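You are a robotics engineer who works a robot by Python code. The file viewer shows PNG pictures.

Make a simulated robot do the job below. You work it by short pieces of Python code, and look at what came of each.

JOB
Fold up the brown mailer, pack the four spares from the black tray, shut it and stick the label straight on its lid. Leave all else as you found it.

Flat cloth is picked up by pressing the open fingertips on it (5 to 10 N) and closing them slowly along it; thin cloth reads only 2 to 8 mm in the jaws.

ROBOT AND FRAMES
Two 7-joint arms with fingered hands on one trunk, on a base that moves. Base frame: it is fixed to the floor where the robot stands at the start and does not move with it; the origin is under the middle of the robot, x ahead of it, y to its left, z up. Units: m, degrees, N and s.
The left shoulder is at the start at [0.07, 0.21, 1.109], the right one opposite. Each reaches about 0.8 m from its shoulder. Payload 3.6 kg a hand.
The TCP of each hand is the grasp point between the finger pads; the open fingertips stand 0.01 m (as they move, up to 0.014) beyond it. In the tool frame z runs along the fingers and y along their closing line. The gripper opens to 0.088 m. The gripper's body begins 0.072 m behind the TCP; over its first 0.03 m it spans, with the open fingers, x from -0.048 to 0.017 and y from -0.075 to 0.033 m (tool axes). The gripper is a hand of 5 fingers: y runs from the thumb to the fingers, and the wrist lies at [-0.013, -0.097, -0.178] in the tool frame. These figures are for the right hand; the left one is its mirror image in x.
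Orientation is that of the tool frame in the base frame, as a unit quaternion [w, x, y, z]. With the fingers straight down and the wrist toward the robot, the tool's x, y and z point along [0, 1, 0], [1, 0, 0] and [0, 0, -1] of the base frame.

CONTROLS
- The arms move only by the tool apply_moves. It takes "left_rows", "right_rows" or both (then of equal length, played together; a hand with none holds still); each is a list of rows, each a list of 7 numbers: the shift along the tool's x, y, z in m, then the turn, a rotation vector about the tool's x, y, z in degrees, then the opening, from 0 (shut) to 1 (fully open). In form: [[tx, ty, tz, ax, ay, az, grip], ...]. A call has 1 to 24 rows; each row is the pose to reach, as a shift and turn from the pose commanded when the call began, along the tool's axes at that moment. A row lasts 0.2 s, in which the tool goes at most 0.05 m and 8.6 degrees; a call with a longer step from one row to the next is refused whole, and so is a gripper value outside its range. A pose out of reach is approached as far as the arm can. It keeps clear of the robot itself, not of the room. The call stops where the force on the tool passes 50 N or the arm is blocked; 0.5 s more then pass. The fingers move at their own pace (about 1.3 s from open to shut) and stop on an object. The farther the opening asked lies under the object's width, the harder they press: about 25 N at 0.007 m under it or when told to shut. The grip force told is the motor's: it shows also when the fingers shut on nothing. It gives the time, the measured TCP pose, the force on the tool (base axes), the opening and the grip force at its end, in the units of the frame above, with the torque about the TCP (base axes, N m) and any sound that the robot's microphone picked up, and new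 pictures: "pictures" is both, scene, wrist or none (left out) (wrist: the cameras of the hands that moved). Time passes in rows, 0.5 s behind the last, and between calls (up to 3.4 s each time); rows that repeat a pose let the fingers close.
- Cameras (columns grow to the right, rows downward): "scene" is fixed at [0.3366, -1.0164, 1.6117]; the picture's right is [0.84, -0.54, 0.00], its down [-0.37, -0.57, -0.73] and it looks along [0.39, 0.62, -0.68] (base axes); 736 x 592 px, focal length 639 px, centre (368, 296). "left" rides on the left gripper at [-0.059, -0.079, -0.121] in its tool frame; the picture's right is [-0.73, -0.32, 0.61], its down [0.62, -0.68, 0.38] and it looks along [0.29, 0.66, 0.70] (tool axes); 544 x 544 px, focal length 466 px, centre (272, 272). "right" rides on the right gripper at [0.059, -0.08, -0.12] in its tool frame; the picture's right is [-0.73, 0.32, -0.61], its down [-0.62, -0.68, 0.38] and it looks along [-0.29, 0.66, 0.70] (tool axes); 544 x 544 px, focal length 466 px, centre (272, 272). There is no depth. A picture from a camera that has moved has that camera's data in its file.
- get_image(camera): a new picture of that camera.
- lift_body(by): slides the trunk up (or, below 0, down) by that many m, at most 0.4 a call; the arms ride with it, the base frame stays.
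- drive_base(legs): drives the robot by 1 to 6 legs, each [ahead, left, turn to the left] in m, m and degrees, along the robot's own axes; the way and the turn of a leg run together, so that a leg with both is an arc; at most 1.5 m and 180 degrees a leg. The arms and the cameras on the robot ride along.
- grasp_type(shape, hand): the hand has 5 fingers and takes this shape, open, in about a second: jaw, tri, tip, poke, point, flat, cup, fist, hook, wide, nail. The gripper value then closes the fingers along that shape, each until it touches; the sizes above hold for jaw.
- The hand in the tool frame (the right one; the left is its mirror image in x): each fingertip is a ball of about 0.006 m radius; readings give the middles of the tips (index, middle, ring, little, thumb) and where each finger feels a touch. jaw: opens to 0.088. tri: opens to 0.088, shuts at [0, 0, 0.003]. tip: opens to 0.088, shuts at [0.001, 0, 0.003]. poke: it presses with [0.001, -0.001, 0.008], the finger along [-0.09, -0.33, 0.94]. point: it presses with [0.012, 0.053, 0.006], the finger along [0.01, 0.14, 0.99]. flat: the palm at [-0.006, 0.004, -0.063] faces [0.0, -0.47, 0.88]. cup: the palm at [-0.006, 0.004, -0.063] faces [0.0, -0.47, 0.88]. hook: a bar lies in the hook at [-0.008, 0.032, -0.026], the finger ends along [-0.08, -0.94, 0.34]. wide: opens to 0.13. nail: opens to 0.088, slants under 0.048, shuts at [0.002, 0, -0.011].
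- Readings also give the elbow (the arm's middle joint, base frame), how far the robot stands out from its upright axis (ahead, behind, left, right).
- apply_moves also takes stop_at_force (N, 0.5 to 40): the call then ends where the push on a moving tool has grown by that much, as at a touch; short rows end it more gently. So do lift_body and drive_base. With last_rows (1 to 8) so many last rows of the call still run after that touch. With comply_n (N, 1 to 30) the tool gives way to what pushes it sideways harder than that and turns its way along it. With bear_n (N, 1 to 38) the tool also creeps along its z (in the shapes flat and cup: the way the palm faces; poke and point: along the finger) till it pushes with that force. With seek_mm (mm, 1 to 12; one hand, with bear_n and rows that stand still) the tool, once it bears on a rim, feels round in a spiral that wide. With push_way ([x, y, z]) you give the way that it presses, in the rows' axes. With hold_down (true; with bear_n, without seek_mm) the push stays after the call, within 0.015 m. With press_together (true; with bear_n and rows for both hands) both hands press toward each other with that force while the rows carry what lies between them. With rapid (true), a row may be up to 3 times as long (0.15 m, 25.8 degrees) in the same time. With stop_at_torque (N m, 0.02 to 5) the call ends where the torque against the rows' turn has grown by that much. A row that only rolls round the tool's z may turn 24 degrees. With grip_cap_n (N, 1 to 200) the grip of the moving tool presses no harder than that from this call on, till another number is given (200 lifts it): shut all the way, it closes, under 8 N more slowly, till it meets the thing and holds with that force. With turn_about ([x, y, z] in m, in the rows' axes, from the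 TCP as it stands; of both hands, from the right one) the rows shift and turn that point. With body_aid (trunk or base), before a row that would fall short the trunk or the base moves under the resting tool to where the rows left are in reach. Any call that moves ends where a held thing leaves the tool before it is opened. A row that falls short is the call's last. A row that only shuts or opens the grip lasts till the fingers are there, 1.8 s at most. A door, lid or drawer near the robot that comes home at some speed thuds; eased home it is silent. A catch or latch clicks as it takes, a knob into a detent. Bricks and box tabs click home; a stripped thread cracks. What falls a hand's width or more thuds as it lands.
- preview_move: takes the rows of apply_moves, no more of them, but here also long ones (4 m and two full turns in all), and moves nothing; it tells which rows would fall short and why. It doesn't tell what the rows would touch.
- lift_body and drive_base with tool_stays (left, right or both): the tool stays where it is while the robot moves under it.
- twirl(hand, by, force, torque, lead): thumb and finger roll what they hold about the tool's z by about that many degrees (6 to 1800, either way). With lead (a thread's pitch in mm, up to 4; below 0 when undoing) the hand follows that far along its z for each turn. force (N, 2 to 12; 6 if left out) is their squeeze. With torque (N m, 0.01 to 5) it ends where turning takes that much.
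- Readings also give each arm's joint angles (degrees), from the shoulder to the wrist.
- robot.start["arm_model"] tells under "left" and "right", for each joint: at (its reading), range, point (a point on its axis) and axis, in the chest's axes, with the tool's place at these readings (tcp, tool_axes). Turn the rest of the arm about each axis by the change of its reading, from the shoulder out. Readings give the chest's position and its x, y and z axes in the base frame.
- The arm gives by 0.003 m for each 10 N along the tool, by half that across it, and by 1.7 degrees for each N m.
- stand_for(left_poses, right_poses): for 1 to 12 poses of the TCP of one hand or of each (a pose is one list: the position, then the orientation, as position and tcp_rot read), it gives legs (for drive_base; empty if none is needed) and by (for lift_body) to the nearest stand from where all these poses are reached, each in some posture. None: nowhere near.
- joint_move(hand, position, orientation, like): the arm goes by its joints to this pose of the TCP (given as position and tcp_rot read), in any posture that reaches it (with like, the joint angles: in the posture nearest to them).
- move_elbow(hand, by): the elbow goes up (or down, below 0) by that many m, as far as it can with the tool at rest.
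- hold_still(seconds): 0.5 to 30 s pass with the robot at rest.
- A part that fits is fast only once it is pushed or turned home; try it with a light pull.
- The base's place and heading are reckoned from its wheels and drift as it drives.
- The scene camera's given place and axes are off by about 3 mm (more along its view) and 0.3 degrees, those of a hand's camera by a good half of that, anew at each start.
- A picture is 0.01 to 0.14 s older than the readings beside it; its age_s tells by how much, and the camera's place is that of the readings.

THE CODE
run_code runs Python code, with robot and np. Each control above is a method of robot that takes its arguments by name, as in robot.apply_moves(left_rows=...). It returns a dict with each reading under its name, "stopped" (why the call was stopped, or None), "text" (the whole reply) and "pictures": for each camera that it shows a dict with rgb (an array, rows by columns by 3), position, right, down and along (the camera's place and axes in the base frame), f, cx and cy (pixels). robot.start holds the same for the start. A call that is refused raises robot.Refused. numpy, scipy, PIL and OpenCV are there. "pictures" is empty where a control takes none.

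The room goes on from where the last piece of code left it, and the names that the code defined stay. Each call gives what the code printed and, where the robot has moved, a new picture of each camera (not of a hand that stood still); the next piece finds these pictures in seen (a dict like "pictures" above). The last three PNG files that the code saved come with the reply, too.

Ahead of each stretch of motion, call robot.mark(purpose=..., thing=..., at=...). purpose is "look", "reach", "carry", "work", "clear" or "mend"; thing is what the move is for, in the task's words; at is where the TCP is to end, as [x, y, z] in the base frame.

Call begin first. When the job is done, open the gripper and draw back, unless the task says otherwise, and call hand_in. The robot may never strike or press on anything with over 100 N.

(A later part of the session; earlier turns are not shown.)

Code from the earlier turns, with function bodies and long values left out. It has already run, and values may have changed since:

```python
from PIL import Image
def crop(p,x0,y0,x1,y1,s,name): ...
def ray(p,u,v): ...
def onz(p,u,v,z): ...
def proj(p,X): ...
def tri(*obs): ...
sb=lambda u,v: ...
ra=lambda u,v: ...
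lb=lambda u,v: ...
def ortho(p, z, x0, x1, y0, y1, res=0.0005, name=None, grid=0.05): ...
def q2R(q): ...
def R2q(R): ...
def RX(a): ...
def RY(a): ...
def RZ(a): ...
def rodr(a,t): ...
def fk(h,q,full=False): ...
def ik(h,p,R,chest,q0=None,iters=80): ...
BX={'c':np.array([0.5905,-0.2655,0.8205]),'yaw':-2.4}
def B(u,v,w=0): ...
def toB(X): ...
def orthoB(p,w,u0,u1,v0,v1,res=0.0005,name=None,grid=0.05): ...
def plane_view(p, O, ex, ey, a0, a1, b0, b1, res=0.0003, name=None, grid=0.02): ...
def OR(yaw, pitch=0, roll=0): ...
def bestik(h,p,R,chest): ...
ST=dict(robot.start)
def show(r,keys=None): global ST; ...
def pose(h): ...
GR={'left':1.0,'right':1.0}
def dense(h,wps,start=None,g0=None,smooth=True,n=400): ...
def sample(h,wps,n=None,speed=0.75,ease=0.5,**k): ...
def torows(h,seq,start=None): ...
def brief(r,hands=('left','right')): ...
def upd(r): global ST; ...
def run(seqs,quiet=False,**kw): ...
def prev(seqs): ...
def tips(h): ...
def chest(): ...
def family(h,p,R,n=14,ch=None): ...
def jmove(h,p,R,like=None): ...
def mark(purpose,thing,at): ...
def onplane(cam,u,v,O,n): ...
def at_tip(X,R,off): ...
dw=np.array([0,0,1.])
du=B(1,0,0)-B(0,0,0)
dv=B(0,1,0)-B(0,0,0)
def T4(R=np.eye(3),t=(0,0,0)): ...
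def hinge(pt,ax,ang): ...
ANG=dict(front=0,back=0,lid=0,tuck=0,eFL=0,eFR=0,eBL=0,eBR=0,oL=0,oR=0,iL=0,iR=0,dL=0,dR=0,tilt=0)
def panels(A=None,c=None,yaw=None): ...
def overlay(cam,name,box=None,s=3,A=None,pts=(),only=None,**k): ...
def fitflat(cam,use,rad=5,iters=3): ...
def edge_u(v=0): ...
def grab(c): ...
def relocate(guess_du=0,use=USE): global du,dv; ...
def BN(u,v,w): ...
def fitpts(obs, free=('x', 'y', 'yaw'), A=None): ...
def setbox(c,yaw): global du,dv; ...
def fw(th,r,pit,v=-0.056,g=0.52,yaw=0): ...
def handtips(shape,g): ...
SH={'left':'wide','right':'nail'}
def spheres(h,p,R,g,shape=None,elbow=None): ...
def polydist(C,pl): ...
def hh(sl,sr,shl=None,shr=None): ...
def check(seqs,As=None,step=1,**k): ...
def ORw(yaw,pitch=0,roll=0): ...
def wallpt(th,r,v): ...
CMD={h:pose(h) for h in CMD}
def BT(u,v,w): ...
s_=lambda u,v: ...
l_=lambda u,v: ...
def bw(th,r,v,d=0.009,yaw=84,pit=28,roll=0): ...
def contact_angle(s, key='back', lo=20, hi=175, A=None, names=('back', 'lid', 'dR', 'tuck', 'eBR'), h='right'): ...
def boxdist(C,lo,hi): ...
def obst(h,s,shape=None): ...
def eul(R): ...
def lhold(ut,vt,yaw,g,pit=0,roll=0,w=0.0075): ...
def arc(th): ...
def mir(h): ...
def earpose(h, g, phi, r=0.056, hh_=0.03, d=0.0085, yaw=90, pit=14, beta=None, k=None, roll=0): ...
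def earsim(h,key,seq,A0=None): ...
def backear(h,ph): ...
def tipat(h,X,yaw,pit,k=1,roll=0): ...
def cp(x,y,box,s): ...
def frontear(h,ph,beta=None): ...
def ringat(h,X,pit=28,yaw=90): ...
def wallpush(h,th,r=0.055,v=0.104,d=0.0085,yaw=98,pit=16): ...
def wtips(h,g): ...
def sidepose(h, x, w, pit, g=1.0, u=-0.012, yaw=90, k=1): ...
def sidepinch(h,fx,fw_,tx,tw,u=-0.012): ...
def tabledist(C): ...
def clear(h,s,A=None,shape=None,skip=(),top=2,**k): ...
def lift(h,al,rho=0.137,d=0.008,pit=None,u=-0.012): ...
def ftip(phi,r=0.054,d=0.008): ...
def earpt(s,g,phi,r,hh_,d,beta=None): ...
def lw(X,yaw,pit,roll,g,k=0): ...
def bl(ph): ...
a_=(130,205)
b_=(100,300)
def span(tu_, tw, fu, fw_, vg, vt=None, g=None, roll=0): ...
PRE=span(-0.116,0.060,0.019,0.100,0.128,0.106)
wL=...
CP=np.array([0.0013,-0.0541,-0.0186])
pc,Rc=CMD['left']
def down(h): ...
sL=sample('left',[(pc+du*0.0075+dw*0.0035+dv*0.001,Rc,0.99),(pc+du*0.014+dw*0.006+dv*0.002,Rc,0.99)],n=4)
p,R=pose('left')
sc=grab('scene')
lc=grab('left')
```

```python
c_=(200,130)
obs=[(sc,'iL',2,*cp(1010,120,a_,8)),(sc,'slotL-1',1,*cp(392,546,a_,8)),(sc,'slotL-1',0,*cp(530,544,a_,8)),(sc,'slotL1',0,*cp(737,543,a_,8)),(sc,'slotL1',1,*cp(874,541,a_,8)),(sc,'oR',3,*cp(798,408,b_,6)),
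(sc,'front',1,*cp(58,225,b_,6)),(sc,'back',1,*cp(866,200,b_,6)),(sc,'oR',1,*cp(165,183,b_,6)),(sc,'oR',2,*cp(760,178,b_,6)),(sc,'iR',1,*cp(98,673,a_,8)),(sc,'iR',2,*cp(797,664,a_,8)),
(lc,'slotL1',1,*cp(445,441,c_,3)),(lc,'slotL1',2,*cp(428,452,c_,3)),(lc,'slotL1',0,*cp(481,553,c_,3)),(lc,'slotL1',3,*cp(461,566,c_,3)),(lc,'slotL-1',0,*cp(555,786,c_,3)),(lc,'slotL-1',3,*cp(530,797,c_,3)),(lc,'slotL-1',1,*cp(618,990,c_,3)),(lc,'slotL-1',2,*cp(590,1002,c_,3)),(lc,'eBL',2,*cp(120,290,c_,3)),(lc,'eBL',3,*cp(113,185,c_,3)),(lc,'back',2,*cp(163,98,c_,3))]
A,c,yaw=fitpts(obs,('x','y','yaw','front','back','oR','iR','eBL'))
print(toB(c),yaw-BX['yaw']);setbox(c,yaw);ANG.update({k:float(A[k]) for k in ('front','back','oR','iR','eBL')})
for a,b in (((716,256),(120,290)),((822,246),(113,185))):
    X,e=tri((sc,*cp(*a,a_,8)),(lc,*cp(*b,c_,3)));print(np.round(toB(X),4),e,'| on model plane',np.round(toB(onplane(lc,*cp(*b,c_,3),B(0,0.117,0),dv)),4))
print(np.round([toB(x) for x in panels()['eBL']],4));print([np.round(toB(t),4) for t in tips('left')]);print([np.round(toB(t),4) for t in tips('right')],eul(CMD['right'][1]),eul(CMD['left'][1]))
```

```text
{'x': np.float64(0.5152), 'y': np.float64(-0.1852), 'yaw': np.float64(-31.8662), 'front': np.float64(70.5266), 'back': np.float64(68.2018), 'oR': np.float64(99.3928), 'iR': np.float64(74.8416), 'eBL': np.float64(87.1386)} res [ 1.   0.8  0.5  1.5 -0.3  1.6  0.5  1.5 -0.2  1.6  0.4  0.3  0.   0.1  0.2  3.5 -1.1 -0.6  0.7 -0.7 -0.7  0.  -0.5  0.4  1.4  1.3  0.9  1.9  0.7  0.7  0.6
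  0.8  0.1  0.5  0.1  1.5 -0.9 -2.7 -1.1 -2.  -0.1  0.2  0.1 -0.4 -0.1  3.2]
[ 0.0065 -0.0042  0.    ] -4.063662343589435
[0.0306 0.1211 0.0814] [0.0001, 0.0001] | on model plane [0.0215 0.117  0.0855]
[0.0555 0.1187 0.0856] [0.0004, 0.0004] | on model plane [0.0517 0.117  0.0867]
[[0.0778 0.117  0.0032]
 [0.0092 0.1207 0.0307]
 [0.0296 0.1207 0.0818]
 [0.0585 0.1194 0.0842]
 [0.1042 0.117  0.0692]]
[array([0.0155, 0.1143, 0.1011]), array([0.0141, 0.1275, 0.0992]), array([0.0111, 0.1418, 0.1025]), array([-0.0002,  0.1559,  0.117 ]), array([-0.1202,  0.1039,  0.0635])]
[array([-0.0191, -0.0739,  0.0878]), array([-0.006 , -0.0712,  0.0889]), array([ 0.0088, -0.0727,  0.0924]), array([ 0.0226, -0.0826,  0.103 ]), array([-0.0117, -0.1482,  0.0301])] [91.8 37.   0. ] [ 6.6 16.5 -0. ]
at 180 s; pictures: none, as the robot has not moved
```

```python
FTL=np.array(ST['left_fingertips']);print(FTL)
GRV=(FTL[0]+FTL[1])/2
def groove(u,w,pit,g=0.99,v=0.1198,yaw=3,roll=5):
    R=OR(yaw,pit,roll);off=GRV+(wtips('left',g)[1]-wtips('left',0.99)[1])
    return (at_tip(B(u,v,w),R,off),R,g)
L0=groove(0.047,0.0935,0)
pc,Rc=CMD['left']
wL=[(pc+dw*0.02-du*0.002,Rc,0.99),groove(0.038,0.108,5),L0]
sL=sample('left',wL,n=5)
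check({'left':sL},top=3)
mark('reach','mailer back left ear (top edge)',L0[0])
r=run({'left':sL},pictures='none');print(ST['right_ft_force'])
print([np.round(toB(t),4) for t in tips('left')])
sc=grab('scene');overlay(sc,'a.png',(110,180,300,340),5)
lc=grab('left');overlay(lc,'b.png',(100,100,450,400),3)
```

```text
[[-0.0048  0.0703 -0.0119]
 [ 0.0085  0.0698 -0.01  ]
 [ 0.023   0.0694 -0.0136]
 [ 0.0383  0.0641 -0.0302]
 [ 0.     -0.0709 -0.0128]]
0 ('l', [(11, 'front', 'th'), (17, 'eFL', 'th'), (32, 'eBL', 'f1')]) hh (175, 'f0', 'f1')
1 ('l', [(12, 'front', 'th'), (17, 'eFL', 'th'), (28, 'eBL', 'f1')]) hh (174, 'f0', 'f1')
2 ('l', [(12, 'front', 'th'), (16, 'eFL', 'th'), (22, 'eBL', 'f1')]) hh (170, 'cam', 'f0')
3 ('l', [(14, 'eBL', 'f0'), (16, 'front', 'th'), (19, 'eFL', 'th')]) hh (164, 'cam', 'f0')
4 ('l', [(4, 'eBL', 'f0'), (15, 'front', 'th'), (17, 'eFL', 'th')]) hh (157, 'cam', 'f0')
t 181.6 stopped: None
  left B [-0.0212  0.1163  0.0826] cmd-meas [-0.002   0.     -0.0002] ang 0.2 F [0.3, 0.5, -0.1] T [0.01, -0.01, 0.04] w 0.1287 gf 0.0 
    q [3.6, 45.9, -38.8, 117.3, 19.3, -54.1, 21.3] elbow [0.2549, 0.1646, 1.1166]
  | right_touch: [[0.0048, 0.0442, 0.0062], [-0.0089, 0.0464, 0.0074], -, -, -]
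  | left joints allow a turn about the tool's z of: [230.0, -70.0]
[0.0, -2.5, 9.9]
[array([0.0492, 0.1139, 0.0941]), array([0.0481, 0.1273, 0.0934]), array([0.047 , 0.1414, 0.0983]), array([0.041 , 0.1548, 0.1162]), array([-0.092 ,  0.1116,  0.0952])]
at 182 s; pictures: scene, left, a.png, b.png
```

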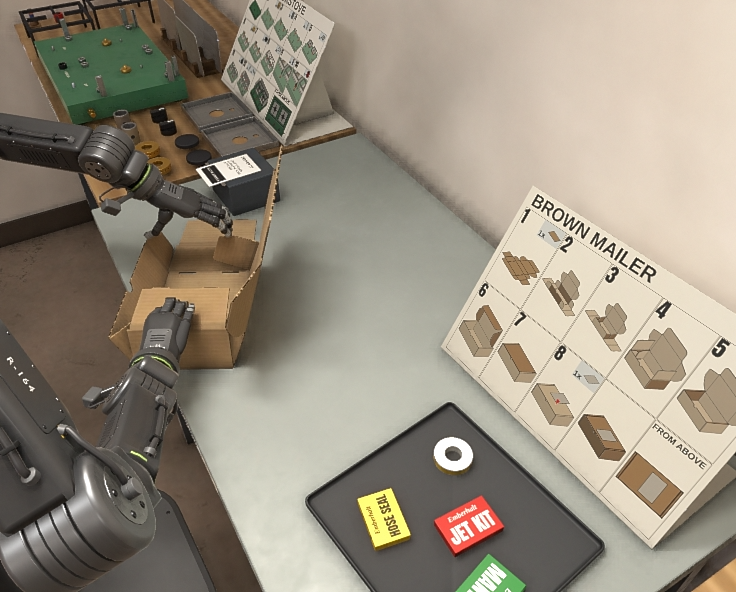

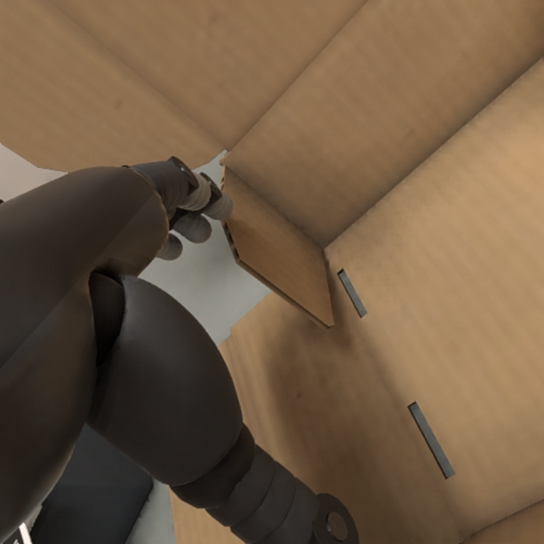

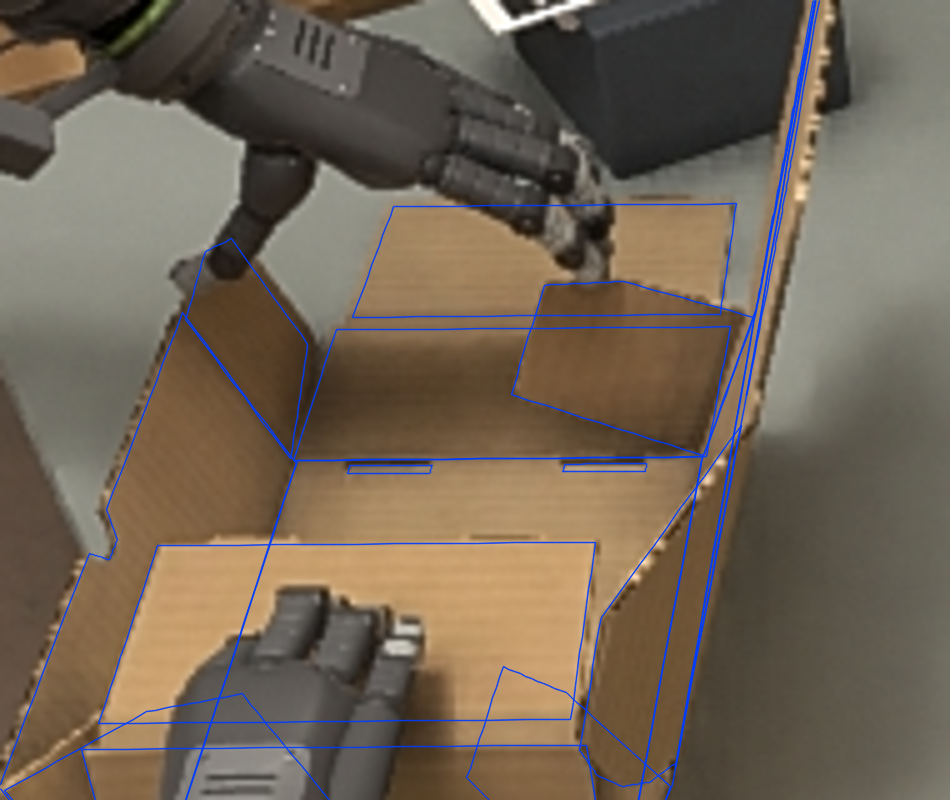

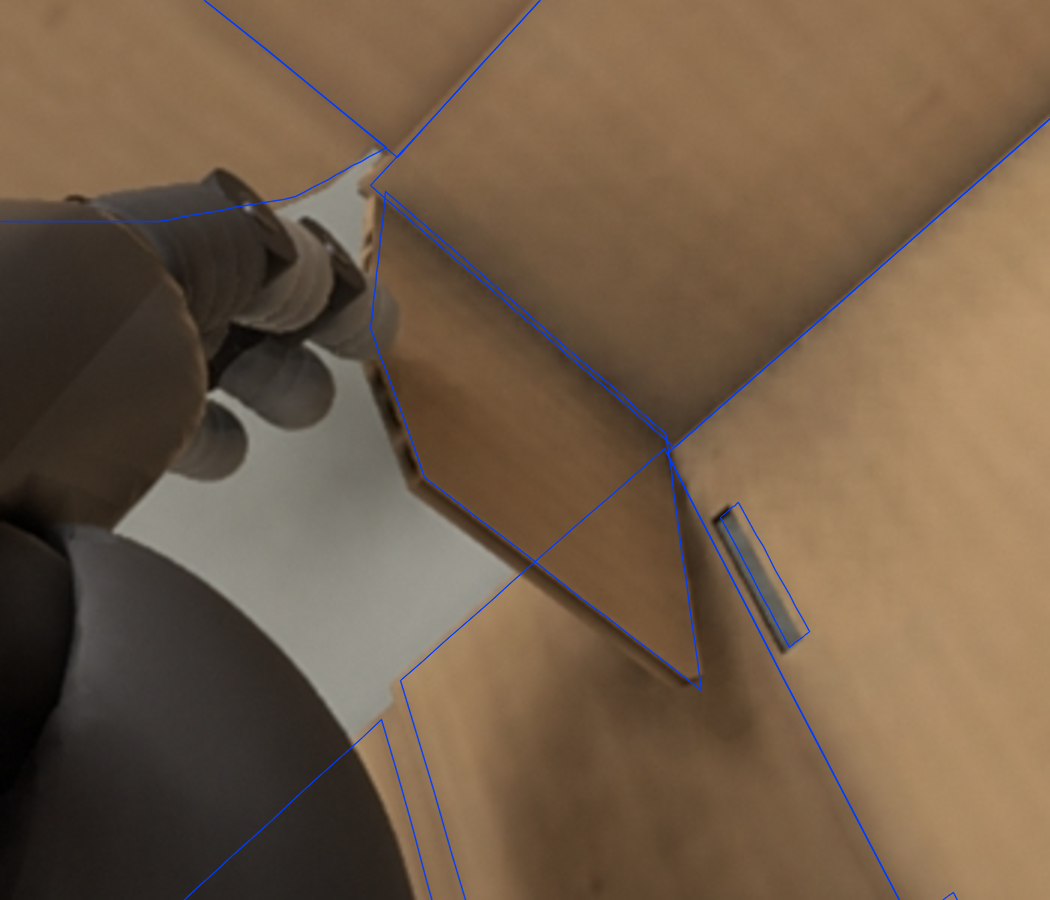

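```python
wL=[groove(0.047,0.089,0,v=0.120),groove(0.046,0.088,0,v=0.120),groove(0.0425,0.0872,-1,v=0.120),groove(0.0385,0.086,-2,v=0.120),groove(0.0345,0.0845,-3,v=0.120),groove(0.032,0.0835,-3.5,v=0.120)]
mark('work','mailer back wall (by its left ear)',wL[-1][0])
r=run({'left':wL},bear_n=4,push_way=down('left'),hold_down=True,pictures='none');print(ST['right_ft_force'])
print([np.round(toB(t),4) for t in tips('left')])
sc=grab('scene');overlay(sc,'a.png',(80,130,330,400),4,A={'back':79})
lc=grab('left');overlay(lc,'b.png',None,1.8,A={'back':79})
```

```text
t 183.3 stopped: None
  left B [-0.0378  0.1158  0.0675] cmd-meas [ 0.      0.     -0.0002] ang 0.2 F [-0.1, -0.1, 0.8] T [-0.02, 0.0, 0.01] w 0.1287 gf 0.2 
    q [3.0, 46.5, -39.6, 116.5, 20.0, -55.6, 20.8] elbow [0.2518, 0.1681, 1.1166]
  | left_still pressing with: 4
  | left_touch: [-, [0.0048, 0.0713, -0.0186], -, -, -]
  | right_touch: [[0.0051, 0.0449, 0.0059], [-0.0089, 0.0476, 0.0071], -, -, -]
  | left joints allow a turn about the tool's z of: [230.0, -70.0]
[1.7, -1.8, 10.9]
[array([0.0333, 0.1137, 0.0747]), array([0.0329, 0.1278, 0.0738]), array([0.0312, 0.1412, 0.079 ]), array([0.0262, 0.1546, 0.0972]), array([-0.1076,  0.1109,  0.0845])]
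at 183 s; pictures: scene, left, a.png, b.png
```

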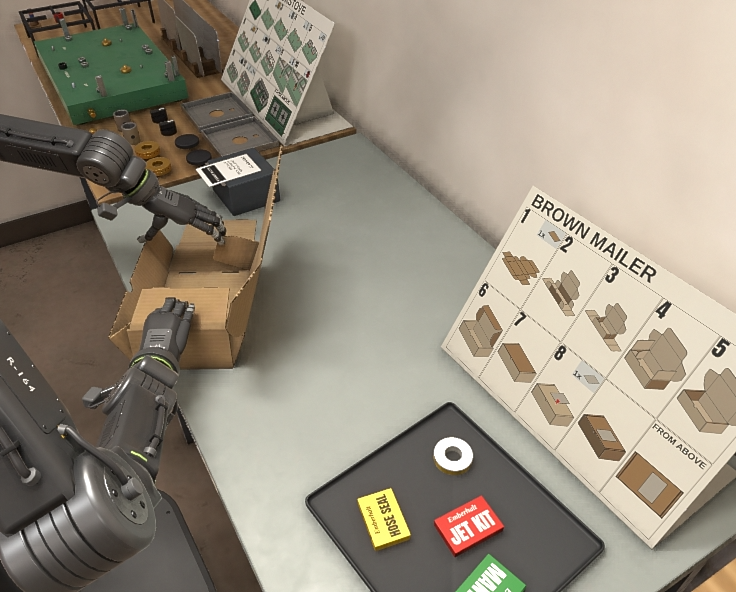

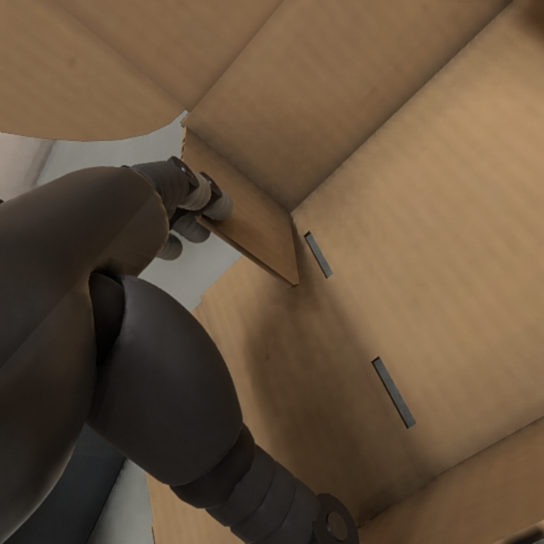

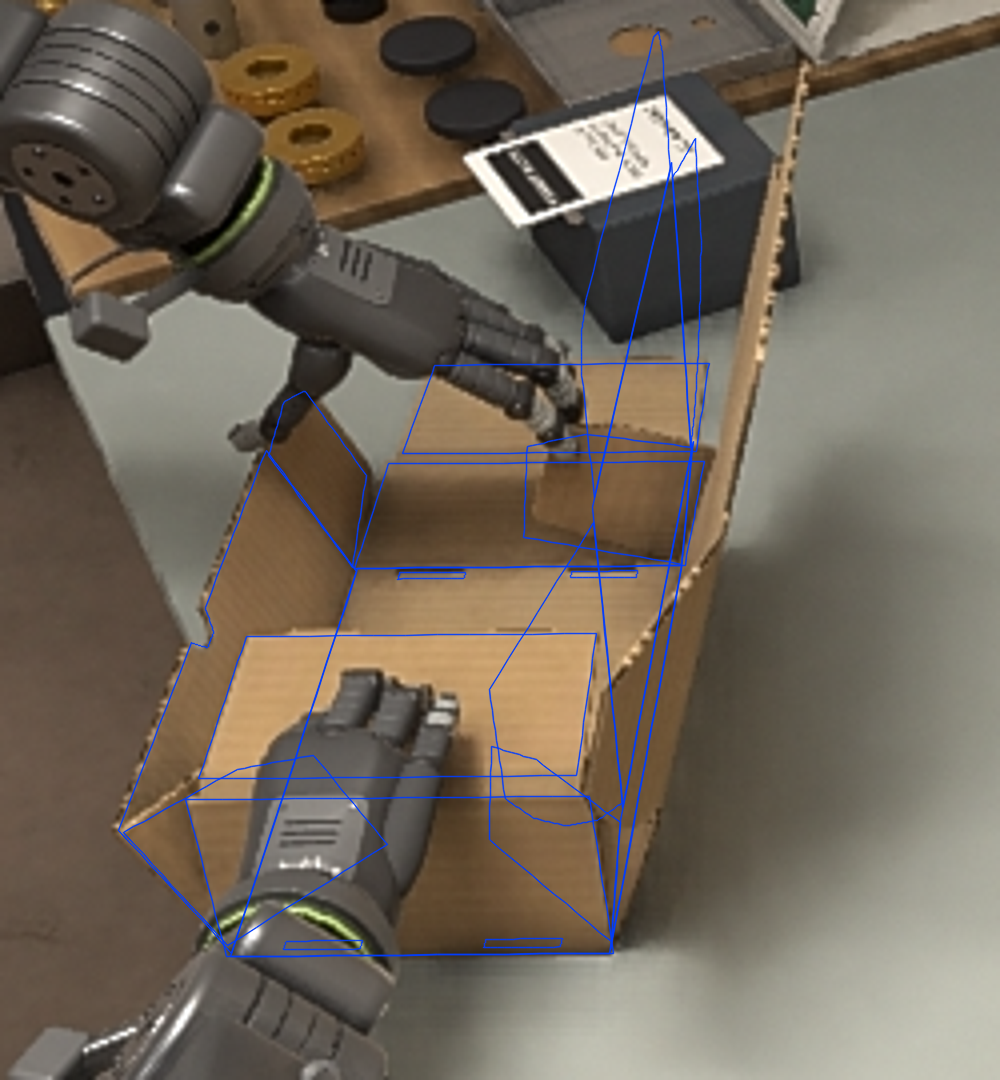

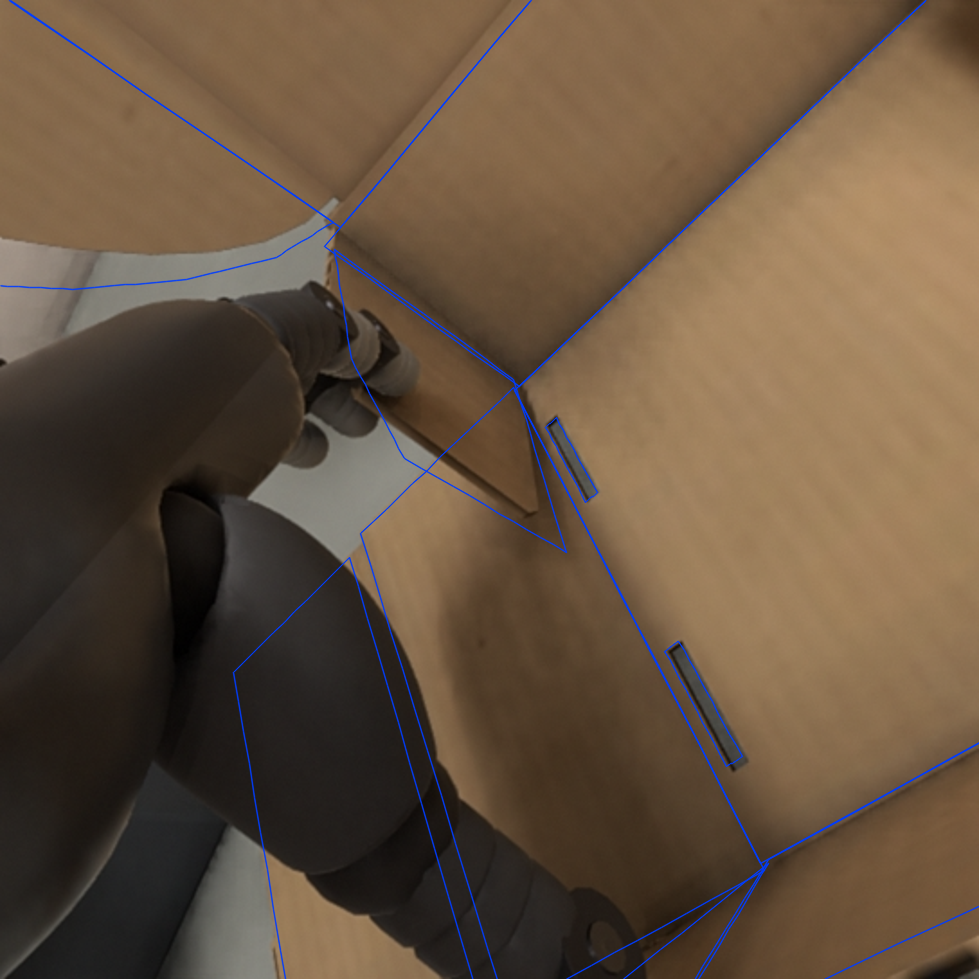

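```python
im=robot.get_image(camera='left');print([k for k in im.keys()])
lc2=grab('left');print(toB(lc['position']),toB(lc2['position']))
r=robot.preview_move(left_rows=[[0,0,0,0,0,0,0.99]]);print(r['text'])
sc=grab('scene');crop(sc,130,190,280,300,7,'a.png');Image.fromarray(lc2['rgb']).resize((1000,1000)).save('b.png')
```

```text
['stopped', 'text', 'taken', 'pictures']
[-0.1063  0.0413  0.1872] [-0.1063  0.0413  0.1872]
every row is in reach
left fingertips at the last pose, as now bent (base frame): [[0.604, -0.106, 0.896], [0.61, -0.093, 0.896], [0.617, -0.081, 0.9], [0.619, -0.067, 0.918], [0.483, -0.034, 0.906]]
at 183 s; pictures: scene, a.png, b.png
```

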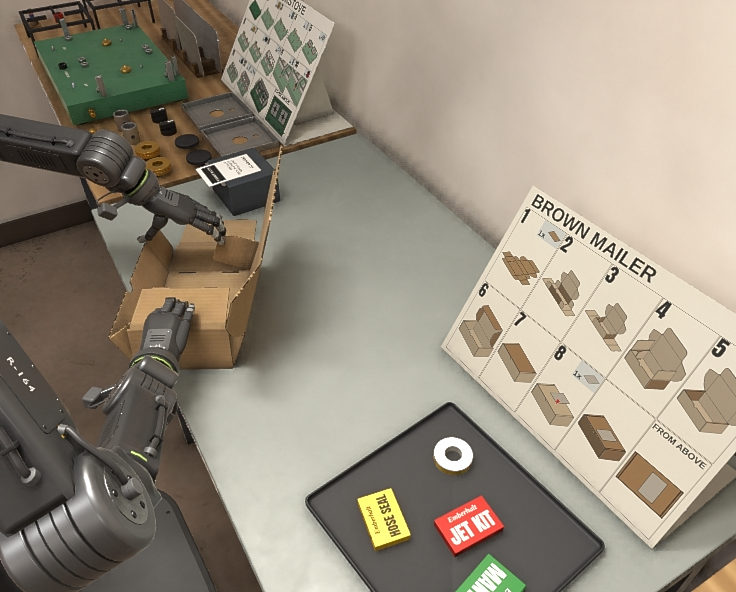

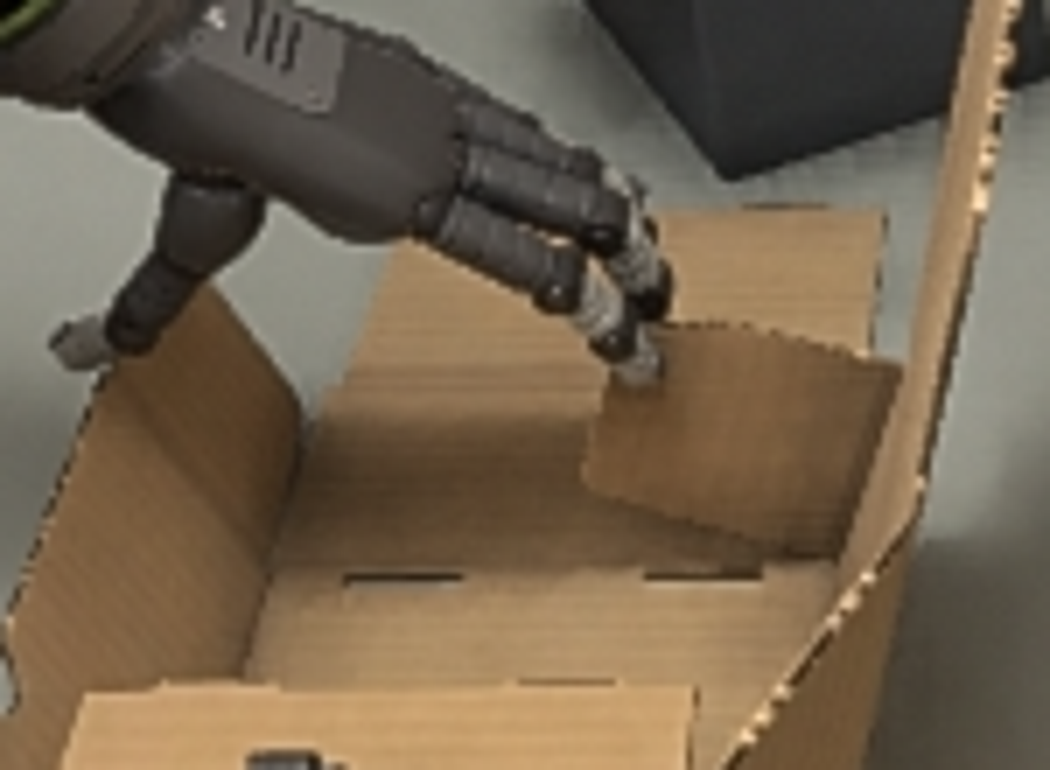

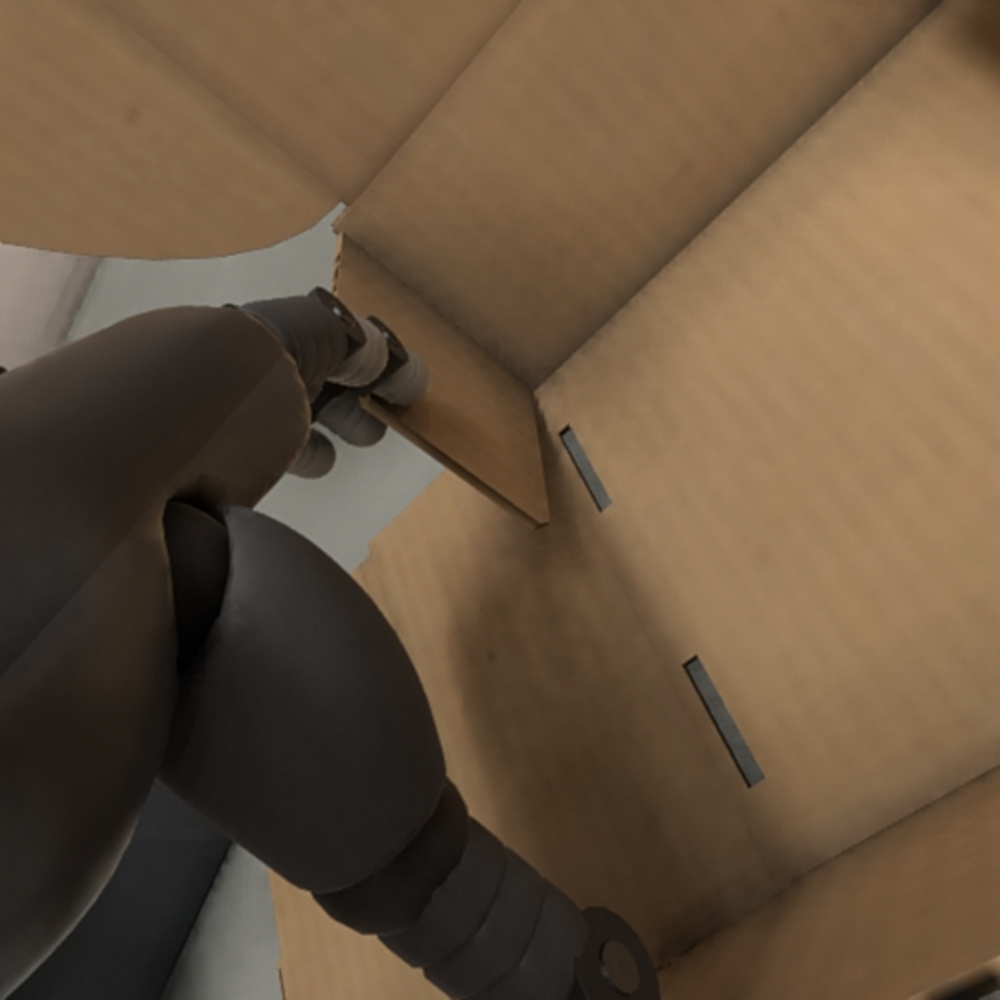

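```python
def fl(ph):
    g=0.08
    X=earpt(1,-1,ph,np.interp(ph,[0,90,150],[0.05,0.05,0.056]),np.interp(ph,[0,90,150],[0.03,0.028,0.022]),0.0095)
    R=OR(np.interp(ph,[0,90,150],[0,-5,-10]),np.interp(ph,[0,90,150],[22,8,-6]),np.interp(ph,[0,90,150],[-8,-16,-14]))
    t=wtips('left',g);k=np.interp(ph,[60,110],[0,1]);return (at_tip(B(*X),R,t[0]*(1-k)+t[4]*k),R,g)
seq=[fl(p) for p in (-35,-20,0,20,40,60,80,100,120,135,150)]
earsim('left','eFL',seq)
_ht=handtips
def handtips(shape,g):
    if shape=='tip':
        y=g*0.044+0.006
        return np.array([[0,y,0.002],[-0.0074,-0.003,-0.039],[-0.021,-0.006,-0.047],[-0.03,-0.007,-0.052],[0,-y,0.002]]),np.interp(g,[0,1],[0.016,0.004]),np.interp(g,[0,1],[0.012,0.002])
    return _ht(shape,g)
def cross(u,w,g,tilt=14,v=0.1095,yaw=0):
    R=OR(yaw,0,-(90-tilt));return (at_tip(B(u,v,w),R,[0,0,0.002]),R,g)
s=cross(0,0.092,1.0);print(RZ(BX['yaw']).T@s[1]);print(clear('left',s,{'eFL':80},shape='tip',top=4),obst('left',s,'tip'))
family('left',s[0],s[1]);s2=cross(0,0.066,0.2);print(clear('left',s2,{'eFL':85,'front':90,'back':90},shape='tip',top=4),obst('left',s2,'tip'));prev({'left':[s,s2]})
```

```text
(np.float64(-6.0), 'f1', 0.056) [(3, 'table', 'th'), (32, 'front', 'f0')] [-10.  64. -47.  95.  33.  16.  17.] 49 0.0
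(np.float64(6.0), 'f0', 0.047) [(6, 'table', 'th'), (29, 'oL', 'f1')] [ -5.  65. -52.  95.  36.  16.  16.] 49 0.0
(np.float64(22.0), 'f0', 0.054) [(12, 'table', 'th'), (20, 'oL', 'f1')] [ -1.  65. -54.  94.  35.  15.  19.] 50 0.0
(np.float64(40.0), 'f0', 0.062) [(18, 'table', 'th'), (20, 'oL', 'f1')] [  9.  66. -62.  95.  25.  11.  33.] 49 0.0
(np.float64(54.0), 'f0', 0.069) [(22, 'oL', 'th'), (24, 'table', 'th')] [ 21.  66. -73.  95.  15.   7.  48.] 49 0.0
(np.float64(68.0), 'f0', 0.075) [(26, 'oL', 'th'), (29, 'table', 'th')] [ 34.  65. -86.  96.   9.   5.  60.] 48 0.0
(np.float64(84.0), 'f0', 0.07) [(28, 'front', 'th'), (32, 'oL', 'f2')] [  48.   63. -101.   98.   14.    2.   61.] 46 0.0
(np.float64(102.0), 'f0', 0.069) [(16, 'eBL', 'f1'), (32, 'front', 'th')] [  57.   59. -111.   99.   37.   -3.   44.] 36 0.0
(np.float64(120.0), 'th', 0.054) [(6, 'eBL', 'f2'), (29, 'base', 'f2')] [ 30.  56. -74. 101.  64. -24.   5.] 43 0.0
(np.float64(136.0), 'th', 0.051) [(9, 'eBL', 'f2'), (25, 'base', 'f2')] [ 20.  52. -60. 102.  59. -35.   3.] 42 0.0
(np.float64(150.0), 'th', 0.053) [(14, 'eBL', 'f3'), (19, 'base', 'f2')] [ 20.  51. -60. 103.  56. -40.   5.] 41 0.0
[[ 0.      1.     -0.    ]
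 [ 0.2419  0.     -0.9703]
 [-0.9703  0.     -0.2419]]
[(5, 'eBL', 'f0'), (6, 'eFL', 'th'), (48, 'front', 'th'), (51, 'back', 'f0')] (28, 'label', 'wrist')
    [ 40.  42. -84.  54.  -8.  66. 128.] m15 elbow [0.3811 0.1405 1.1521]
    [  57.   38. -124.   54. -154.  -68.  -67.] m10 elbow [0.4259 0.1293 1.1892]
    [ 19.  30. -27.  54. 121. -79. -33.] m2 elbow [0.3307 0.0982 1.0896]
[(-7, 'eBL', 'f0'), (-7, 'eFL', 'th'), (34, 'dL', 'f0'), (35, 'oL', 'f3')] (17, 'label', 'wrist')
every row is in reach
left fingertips at the last pose, as now bent (base frame): [[0.64, -0.118, 0.895], [0.641, -0.116, 0.882], [0.644, -0.111, 0.869], [0.649, -0.091, 0.858], [0.521, -0.042, 0.891]]
at 183 s; pictures: scene
```

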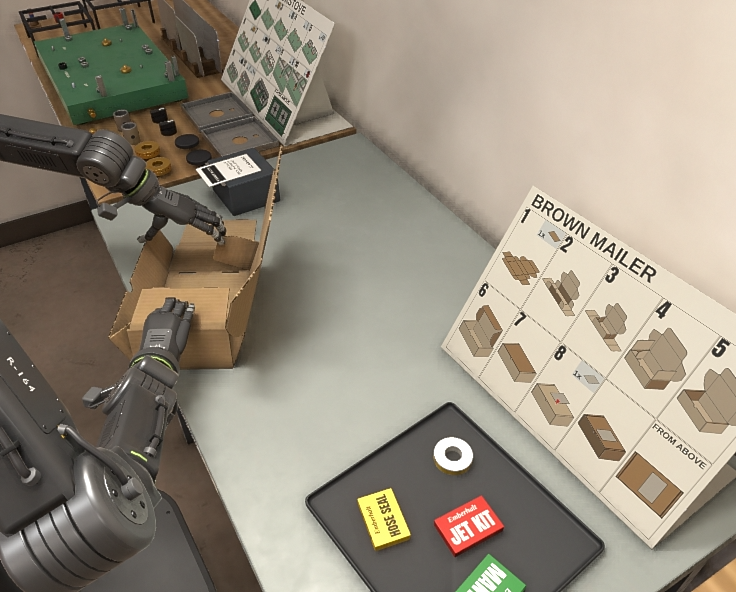

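```python
SH['left']='tip'
def fl(ph):
    g=0.06
    X=earpt(1,-1,ph,np.interp(ph,[0,90,150],[0.046,0.05,0.056]),np.interp(ph,[0,90,150],[0.038,0.032,0.028]),0.0085)
    R=OR(np.interp(ph,[0,90,150],[22,5,-8]),0,np.interp(ph,[0,90,150],[-48,-50,-52]))
    t=handtips('tip',g)[0]*mir('left');k=np.interp(ph,[70,110],[0,1]);return (at_tip(B(*X),R,t[0]*(1-k)+t[4]*k),R,g)
ST_q=ST['left_joint angles'];ST['left_joint angles']=[0,60,-55,90,10,45,70]
seq=[fl(p) for p in (-35,-20,0,20,40,60,80,100,120,135,150)]
earsim('left','eFL',seq);print([obst('left',s) for s in seq])
ST['left_joint angles']=ST_q;SH['left']='wide'
```

```text
(np.float64(0.0), 'f0', 0.069) [(20, 'table', 'f0'), (39, 'front', 'f0')] [ 14.  67. -73.  86.  10.  26.  92.] 55 0.0
(np.float64(6.0), 'f0', 0.069) [(23, 'table', 'f0'), (36, 'oL', 'f0')] [ 17.  66. -75.  85.   9.  27.  95.] 54 0.0
(np.float64(18.0), 'f0', 0.076) [(28, 'table', 'f0'), (31, 'oL', 'f0')] [ 21.  66. -77.  85.   7.  26.  98.] 55 0.0
(np.float64(30.0), 'f0', 0.072) [(30, 'oL', 'f0'), (33, 'table', 'f0')] [ 26.  64. -80.  82.   0.  29. 105.] 52 0.0
(np.float64(44.0), 'f0', 0.075) [(30, 'front', 'th'), (34, 'oL', 'f0')] [ 31.  62. -83.  80.  -6.  31. 110.] 50 0.0
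(np.float64(60.0), 'f0', 0.049) [(28, 'front', 'th'), (37, 'oL', 'f0')] [ 34.  60. -85.  79. -10.  33. 114.] 48 0.0
(np.float64(80.0), 'f0', 0.054) [(27, 'front', 'th'), (39, 'oL', 'f0')] [ 37.  57. -87.  78. -14.  35. 117.] 46 0.0
(np.float64(102.0), 'th', 0.048) [(21, 'eBL', 'f0'), (31, 'front', 'th')] [ 40.  54. -89.  76. -17.  36. 119.] 45 0.0
(np.float64(120.0), 'th', 0.054) [(11, 'eBL', 'f0'), (32, 'front', 'th')] [ 41.  52. -90.  75. -20.  38. 120.] 43 0.0
(np.float64(136.0), 'th', 0.055) [(16, 'eBL', 'f0'), (28, 'front', 'th')] [ 40.  51. -90.  75. -22.  40. 121.] 41 0.0
(np.float64(152.0), 'th', 0.046) [(19, 'eBL', 'f2'), (19, 'front', 'th')] [ 39.  50. -89.  75. -25.  42. 121.] 39 0.0
[(127, 'label', 'f1'), (115, 'label', 'f1'), (100, 'label', 'f1'), (85, 'label', 'f2'), (75, 'label', 'f3'), (72, 'label', 'f3'), (74, 'label', 'palm'), (77, 'label', 'flange'), (78, 'label', 'wrist'), (77, 'label', 'wrist'), (77, 'label', 'wrist')]
at 183 s; pictures: none, as the robot has not moved
```

```python
p0,R0=pose('left')
WA=(B(-0.125,0.15,0.118),OR(8,26,-8),0.7)
wL=[(p0+dw*0.022,R0,0.99),(B(-0.075,0.13,0.112),OR(5,10,0),0.9),WA]
sL=sample('left',wL,n=6)
check({'left':sL},top=2);print(clear('left',(WA[0],WA[1],1.0),shape='tip',top=3))
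q=ST['left_joint angles']
for s in sL: q,e,m=ik('left',s[0],s[1],chest(),q,10);print(np.round(q))
mark('mend','mailer front left ear',fl(-35)[0])
r=run({'left':sL},pictures='none')
r=robot.grasp_type(shape='tip',hand='left');upd(r);SH['left']='tip';GR['left']=1.0;brief(r,('left',));print(ST['left_fingertips'],ST['right_ft_force'])
```

```text
0 ('l', [(9, 'eBL', 'f0'), (25, 'front', 'th')]) hh (169, 'cam', 'f0')
1 ('l', [(29, 'eBL', 'f0'), (33, 'front', 'th')]) hh (182, 'f0', 'f1')
2 ('l', [(43, 'front', 'th'), (45, 'eFL', 'th')]) hh (195, 'f0', 'f1')
3 ('l', [(52, 'eFL', 'th'), (52, 'front', 'th')]) hh (206, 'f0', 'f0')
4 ('l', [(58, 'eFL', 'th'), (61, 'front', 'th')]) hh (217, 'f0', 'f0')
5 ('l', [(64, 'eFL', 'th'), (69, 'front', 'th')]) hh (226, 'f0', 'f0')
[(62, 'eFL', 'th'), (67, 'front', 'th'), (90, 'table', 'th')]
[  5.  49. -40. 120.  21. -58.  23.]
[ -1.  55. -37. 124.  20. -48.  28.]
[-12.  62. -31. 126.  14. -34.  37.]
[-26.  65. -21. 125.   5. -20.  46.]
[-38.  62. -10. 122.  -2.  -8.  51.]
[-44.  59.  -4. 120.  -3.   0.  51.]
t 185.3 stopped: None
  left B [-0.1241  0.1498  0.1198] cmd-meas [-0.0007  0.0006 -0.0018] ang 0.3 F [0.1, -0.6, 0.1] T [-0.03, -0.02, -0.02] w 0.0915 gf 0.1 
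    q [-44.3, 59.3, -3.4, 120.1, 8.9, 0.2, 38.9] elbow [0.1304, 0.2194, 1.2083]
  | right_touch: [[0.0055, 0.044, 0.0063], [-0.0089, 0.0467, 0.0076], -, -, -]
  | left joints allow a turn about the tool's z of: [250.0, -90.0]
t 186.2 stopped: None
  left B [-0.1243  0.1498  0.1197] cmd-meas [-0.0005  0.0005 -0.0017] ang 0.3 F [-0.4, 0.0, -0.6] T [0.02, 0.01, -0.03] w 0.0875 gf 0.1 
    q [-44.3, 59.3, -3.4, 120.1, 8.9, 0.1, 38.8] elbow [0.1311, 0.2178, 1.2053]
  | right_touch: [[0.0054, 0.0433, 0.0058], [-0.0091, 0.0462, 0.0076], -, -, -]
[[0.0002, 0.0488, 0.0014], [0.0075, -0.0031, -0.0388], [0.0214, -0.0059, -0.044], [0.0312, -0.0083, -0.0472], [-0.0002, -0.0507, 0.0004]] [-0.2, -2.2, 9.7]
at 186 s; pictures: scene, left
```

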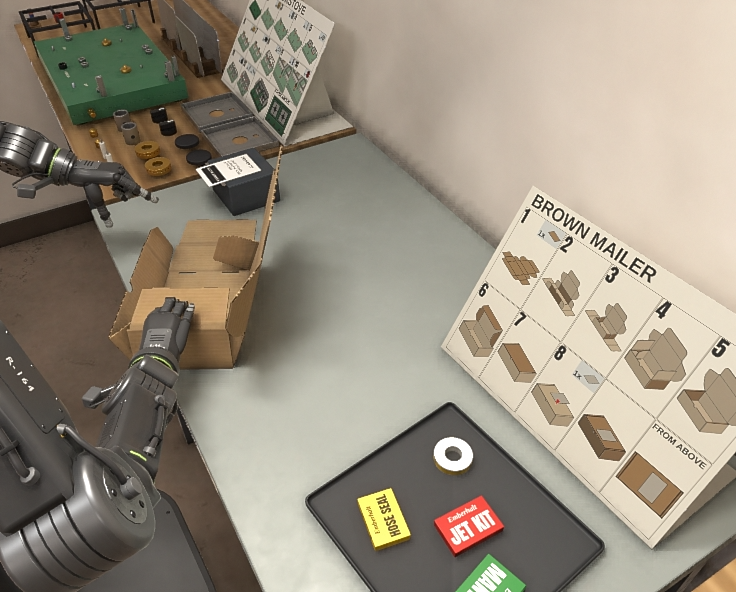

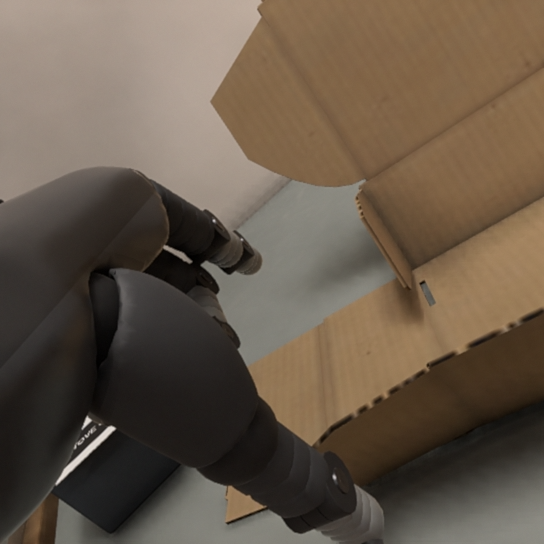

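```python
f0=fl(-42)
wL=[(B(-0.155,0.158,0.085),OR(14,22,-24),0.45),(f0[0]+dw*0.012-du*0.014,OR(20,8,-41),0.08),f0]
sL=sample('left',wL,n=9)
check({'left':sL},top=2)
q=ST['left_joint angles']
for s in sL: q,e,m=ik('left',s[0],s[1],chest(),q,10);print(np.round(q))
pr,Rr=CMD['right'];sR=[(pr-dw*0.003*min(1,(i+1)/3),Rr,0.66) for i in range(9)]
mark('reach','mailer front left ear',f0[0])
r=run({'left':sL,'right':sR},pictures='none')
print([np.round(toB(t),4) for t in tips('left')])
sc=grab('scene');overlay(sc,'a.png',(30,130,330,400),3.4)
lc=grab('left');overlay(lc,'b.png',None,1.6)
```

```text
0 ('l', [(55, 'eFL', 'f0'), (62, 'front', 'f0')]) hh (235, 'f0', 'f0')
1 ('l', [(41, 'eFL', 'f0'), (54, 'front', 'f0')]) hh (242, 'f0', 'f0')
2 ('l', [(31, 'eFL', 'f0'), (50, 'front', 'f0')]) hh (248, 'f0', 'f0')
3 ('l', [(22, 'eFL', 'f0'), (46, 'front', 'f0')]) hh (248, 'f0', 'f0')
4 ('l', [(18, 'eFL', 'f0'), (44, 'front', 'f0')]) hh (245, 'f0', 'f0')
5 ('l', [(12, 'eFL', 'f0'), (34, 'table', 'th')]) hh (242, 'f0', 'f0')
6 ('l', [(8, 'eFL', 'f0'), (26, 'table', 'th')]) hh (240, 'f0', 'f0')
7 ('l', [(3, 'eFL', 'f0'), (22, 'table', 'th')]) hh (238, 'f0', 'f0')
8 ('l', [(-4, 'eFL', 'f0'), (19, 'table', 'f0')]) hh (237, 'f0', 'f0')
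[-44.  61.  -5. 117.  11.   4.  41.]
[-44.  64.  -8. 113.  14.  10.  43.]
[-39.  68. -15. 108.  17.  16.  47.]
[-29.  70. -27. 104.  19.  19.  53.]
[-17.  70. -40.  99.  18.  20.  61.]
[ -7.  69. -51.  95.  15.  22.  70.]
[  0.  69. -59.  92.  13.  24.  79.]
[  7.  67. -66.  89.  10.  25.  87.]
[ 11.  66. -70.  87.   9.  26.  93.]
t 188.9 stopped: None
  left B [-0.1322  0.1444  0.0237] cmd-meas [-0.0008 -0.0004  0.0011] ang 0.4 F [-1.5, -0.5, -0.3] T [-0.02, 0.0, 0.04] w 0.0088 gf 2.0 
    q [6.2, 65.9, -62.9, 87.0, 2.2, 25.7, 97.1] elbow [0.2479, 0.2275, 1.1925]
  right B [-0.014  -0.1126  0.0615] cmd-meas [ 0.0003  0.0001 -0.0073] ang 1.3 F [0.3, -3.4, 14.1] T [0.55, -0.31, -0.01] w 0.0794 gf 0.0 
    q [14.0, 47.8, -81.3, 106.3, 68.2, 17.5, -40.5] elbow [0.2779, -0.671, 1.1211]
  | right_touch: [[0.0047, 0.0446, 0.0057], [-0.0089, 0.0484, 0.007], -, -, -]
  | left joints allow a turn about the tool's z of: [60.0, -180.0]
  | right joints allow a turn about the tool's z of: [140.0, -100.0]
[array([-0.1274,  0.1437,  0.0241]), array([-0.1484,  0.1757,  0.0462]), array([-0.1555,  0.1893,  0.0416]), array([-0.1614,  0.1971,  0.0363]), array([-0.1358,  0.1427,  0.0235])]
at 190 s; pictures: scene, left, a.png, b.png
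```

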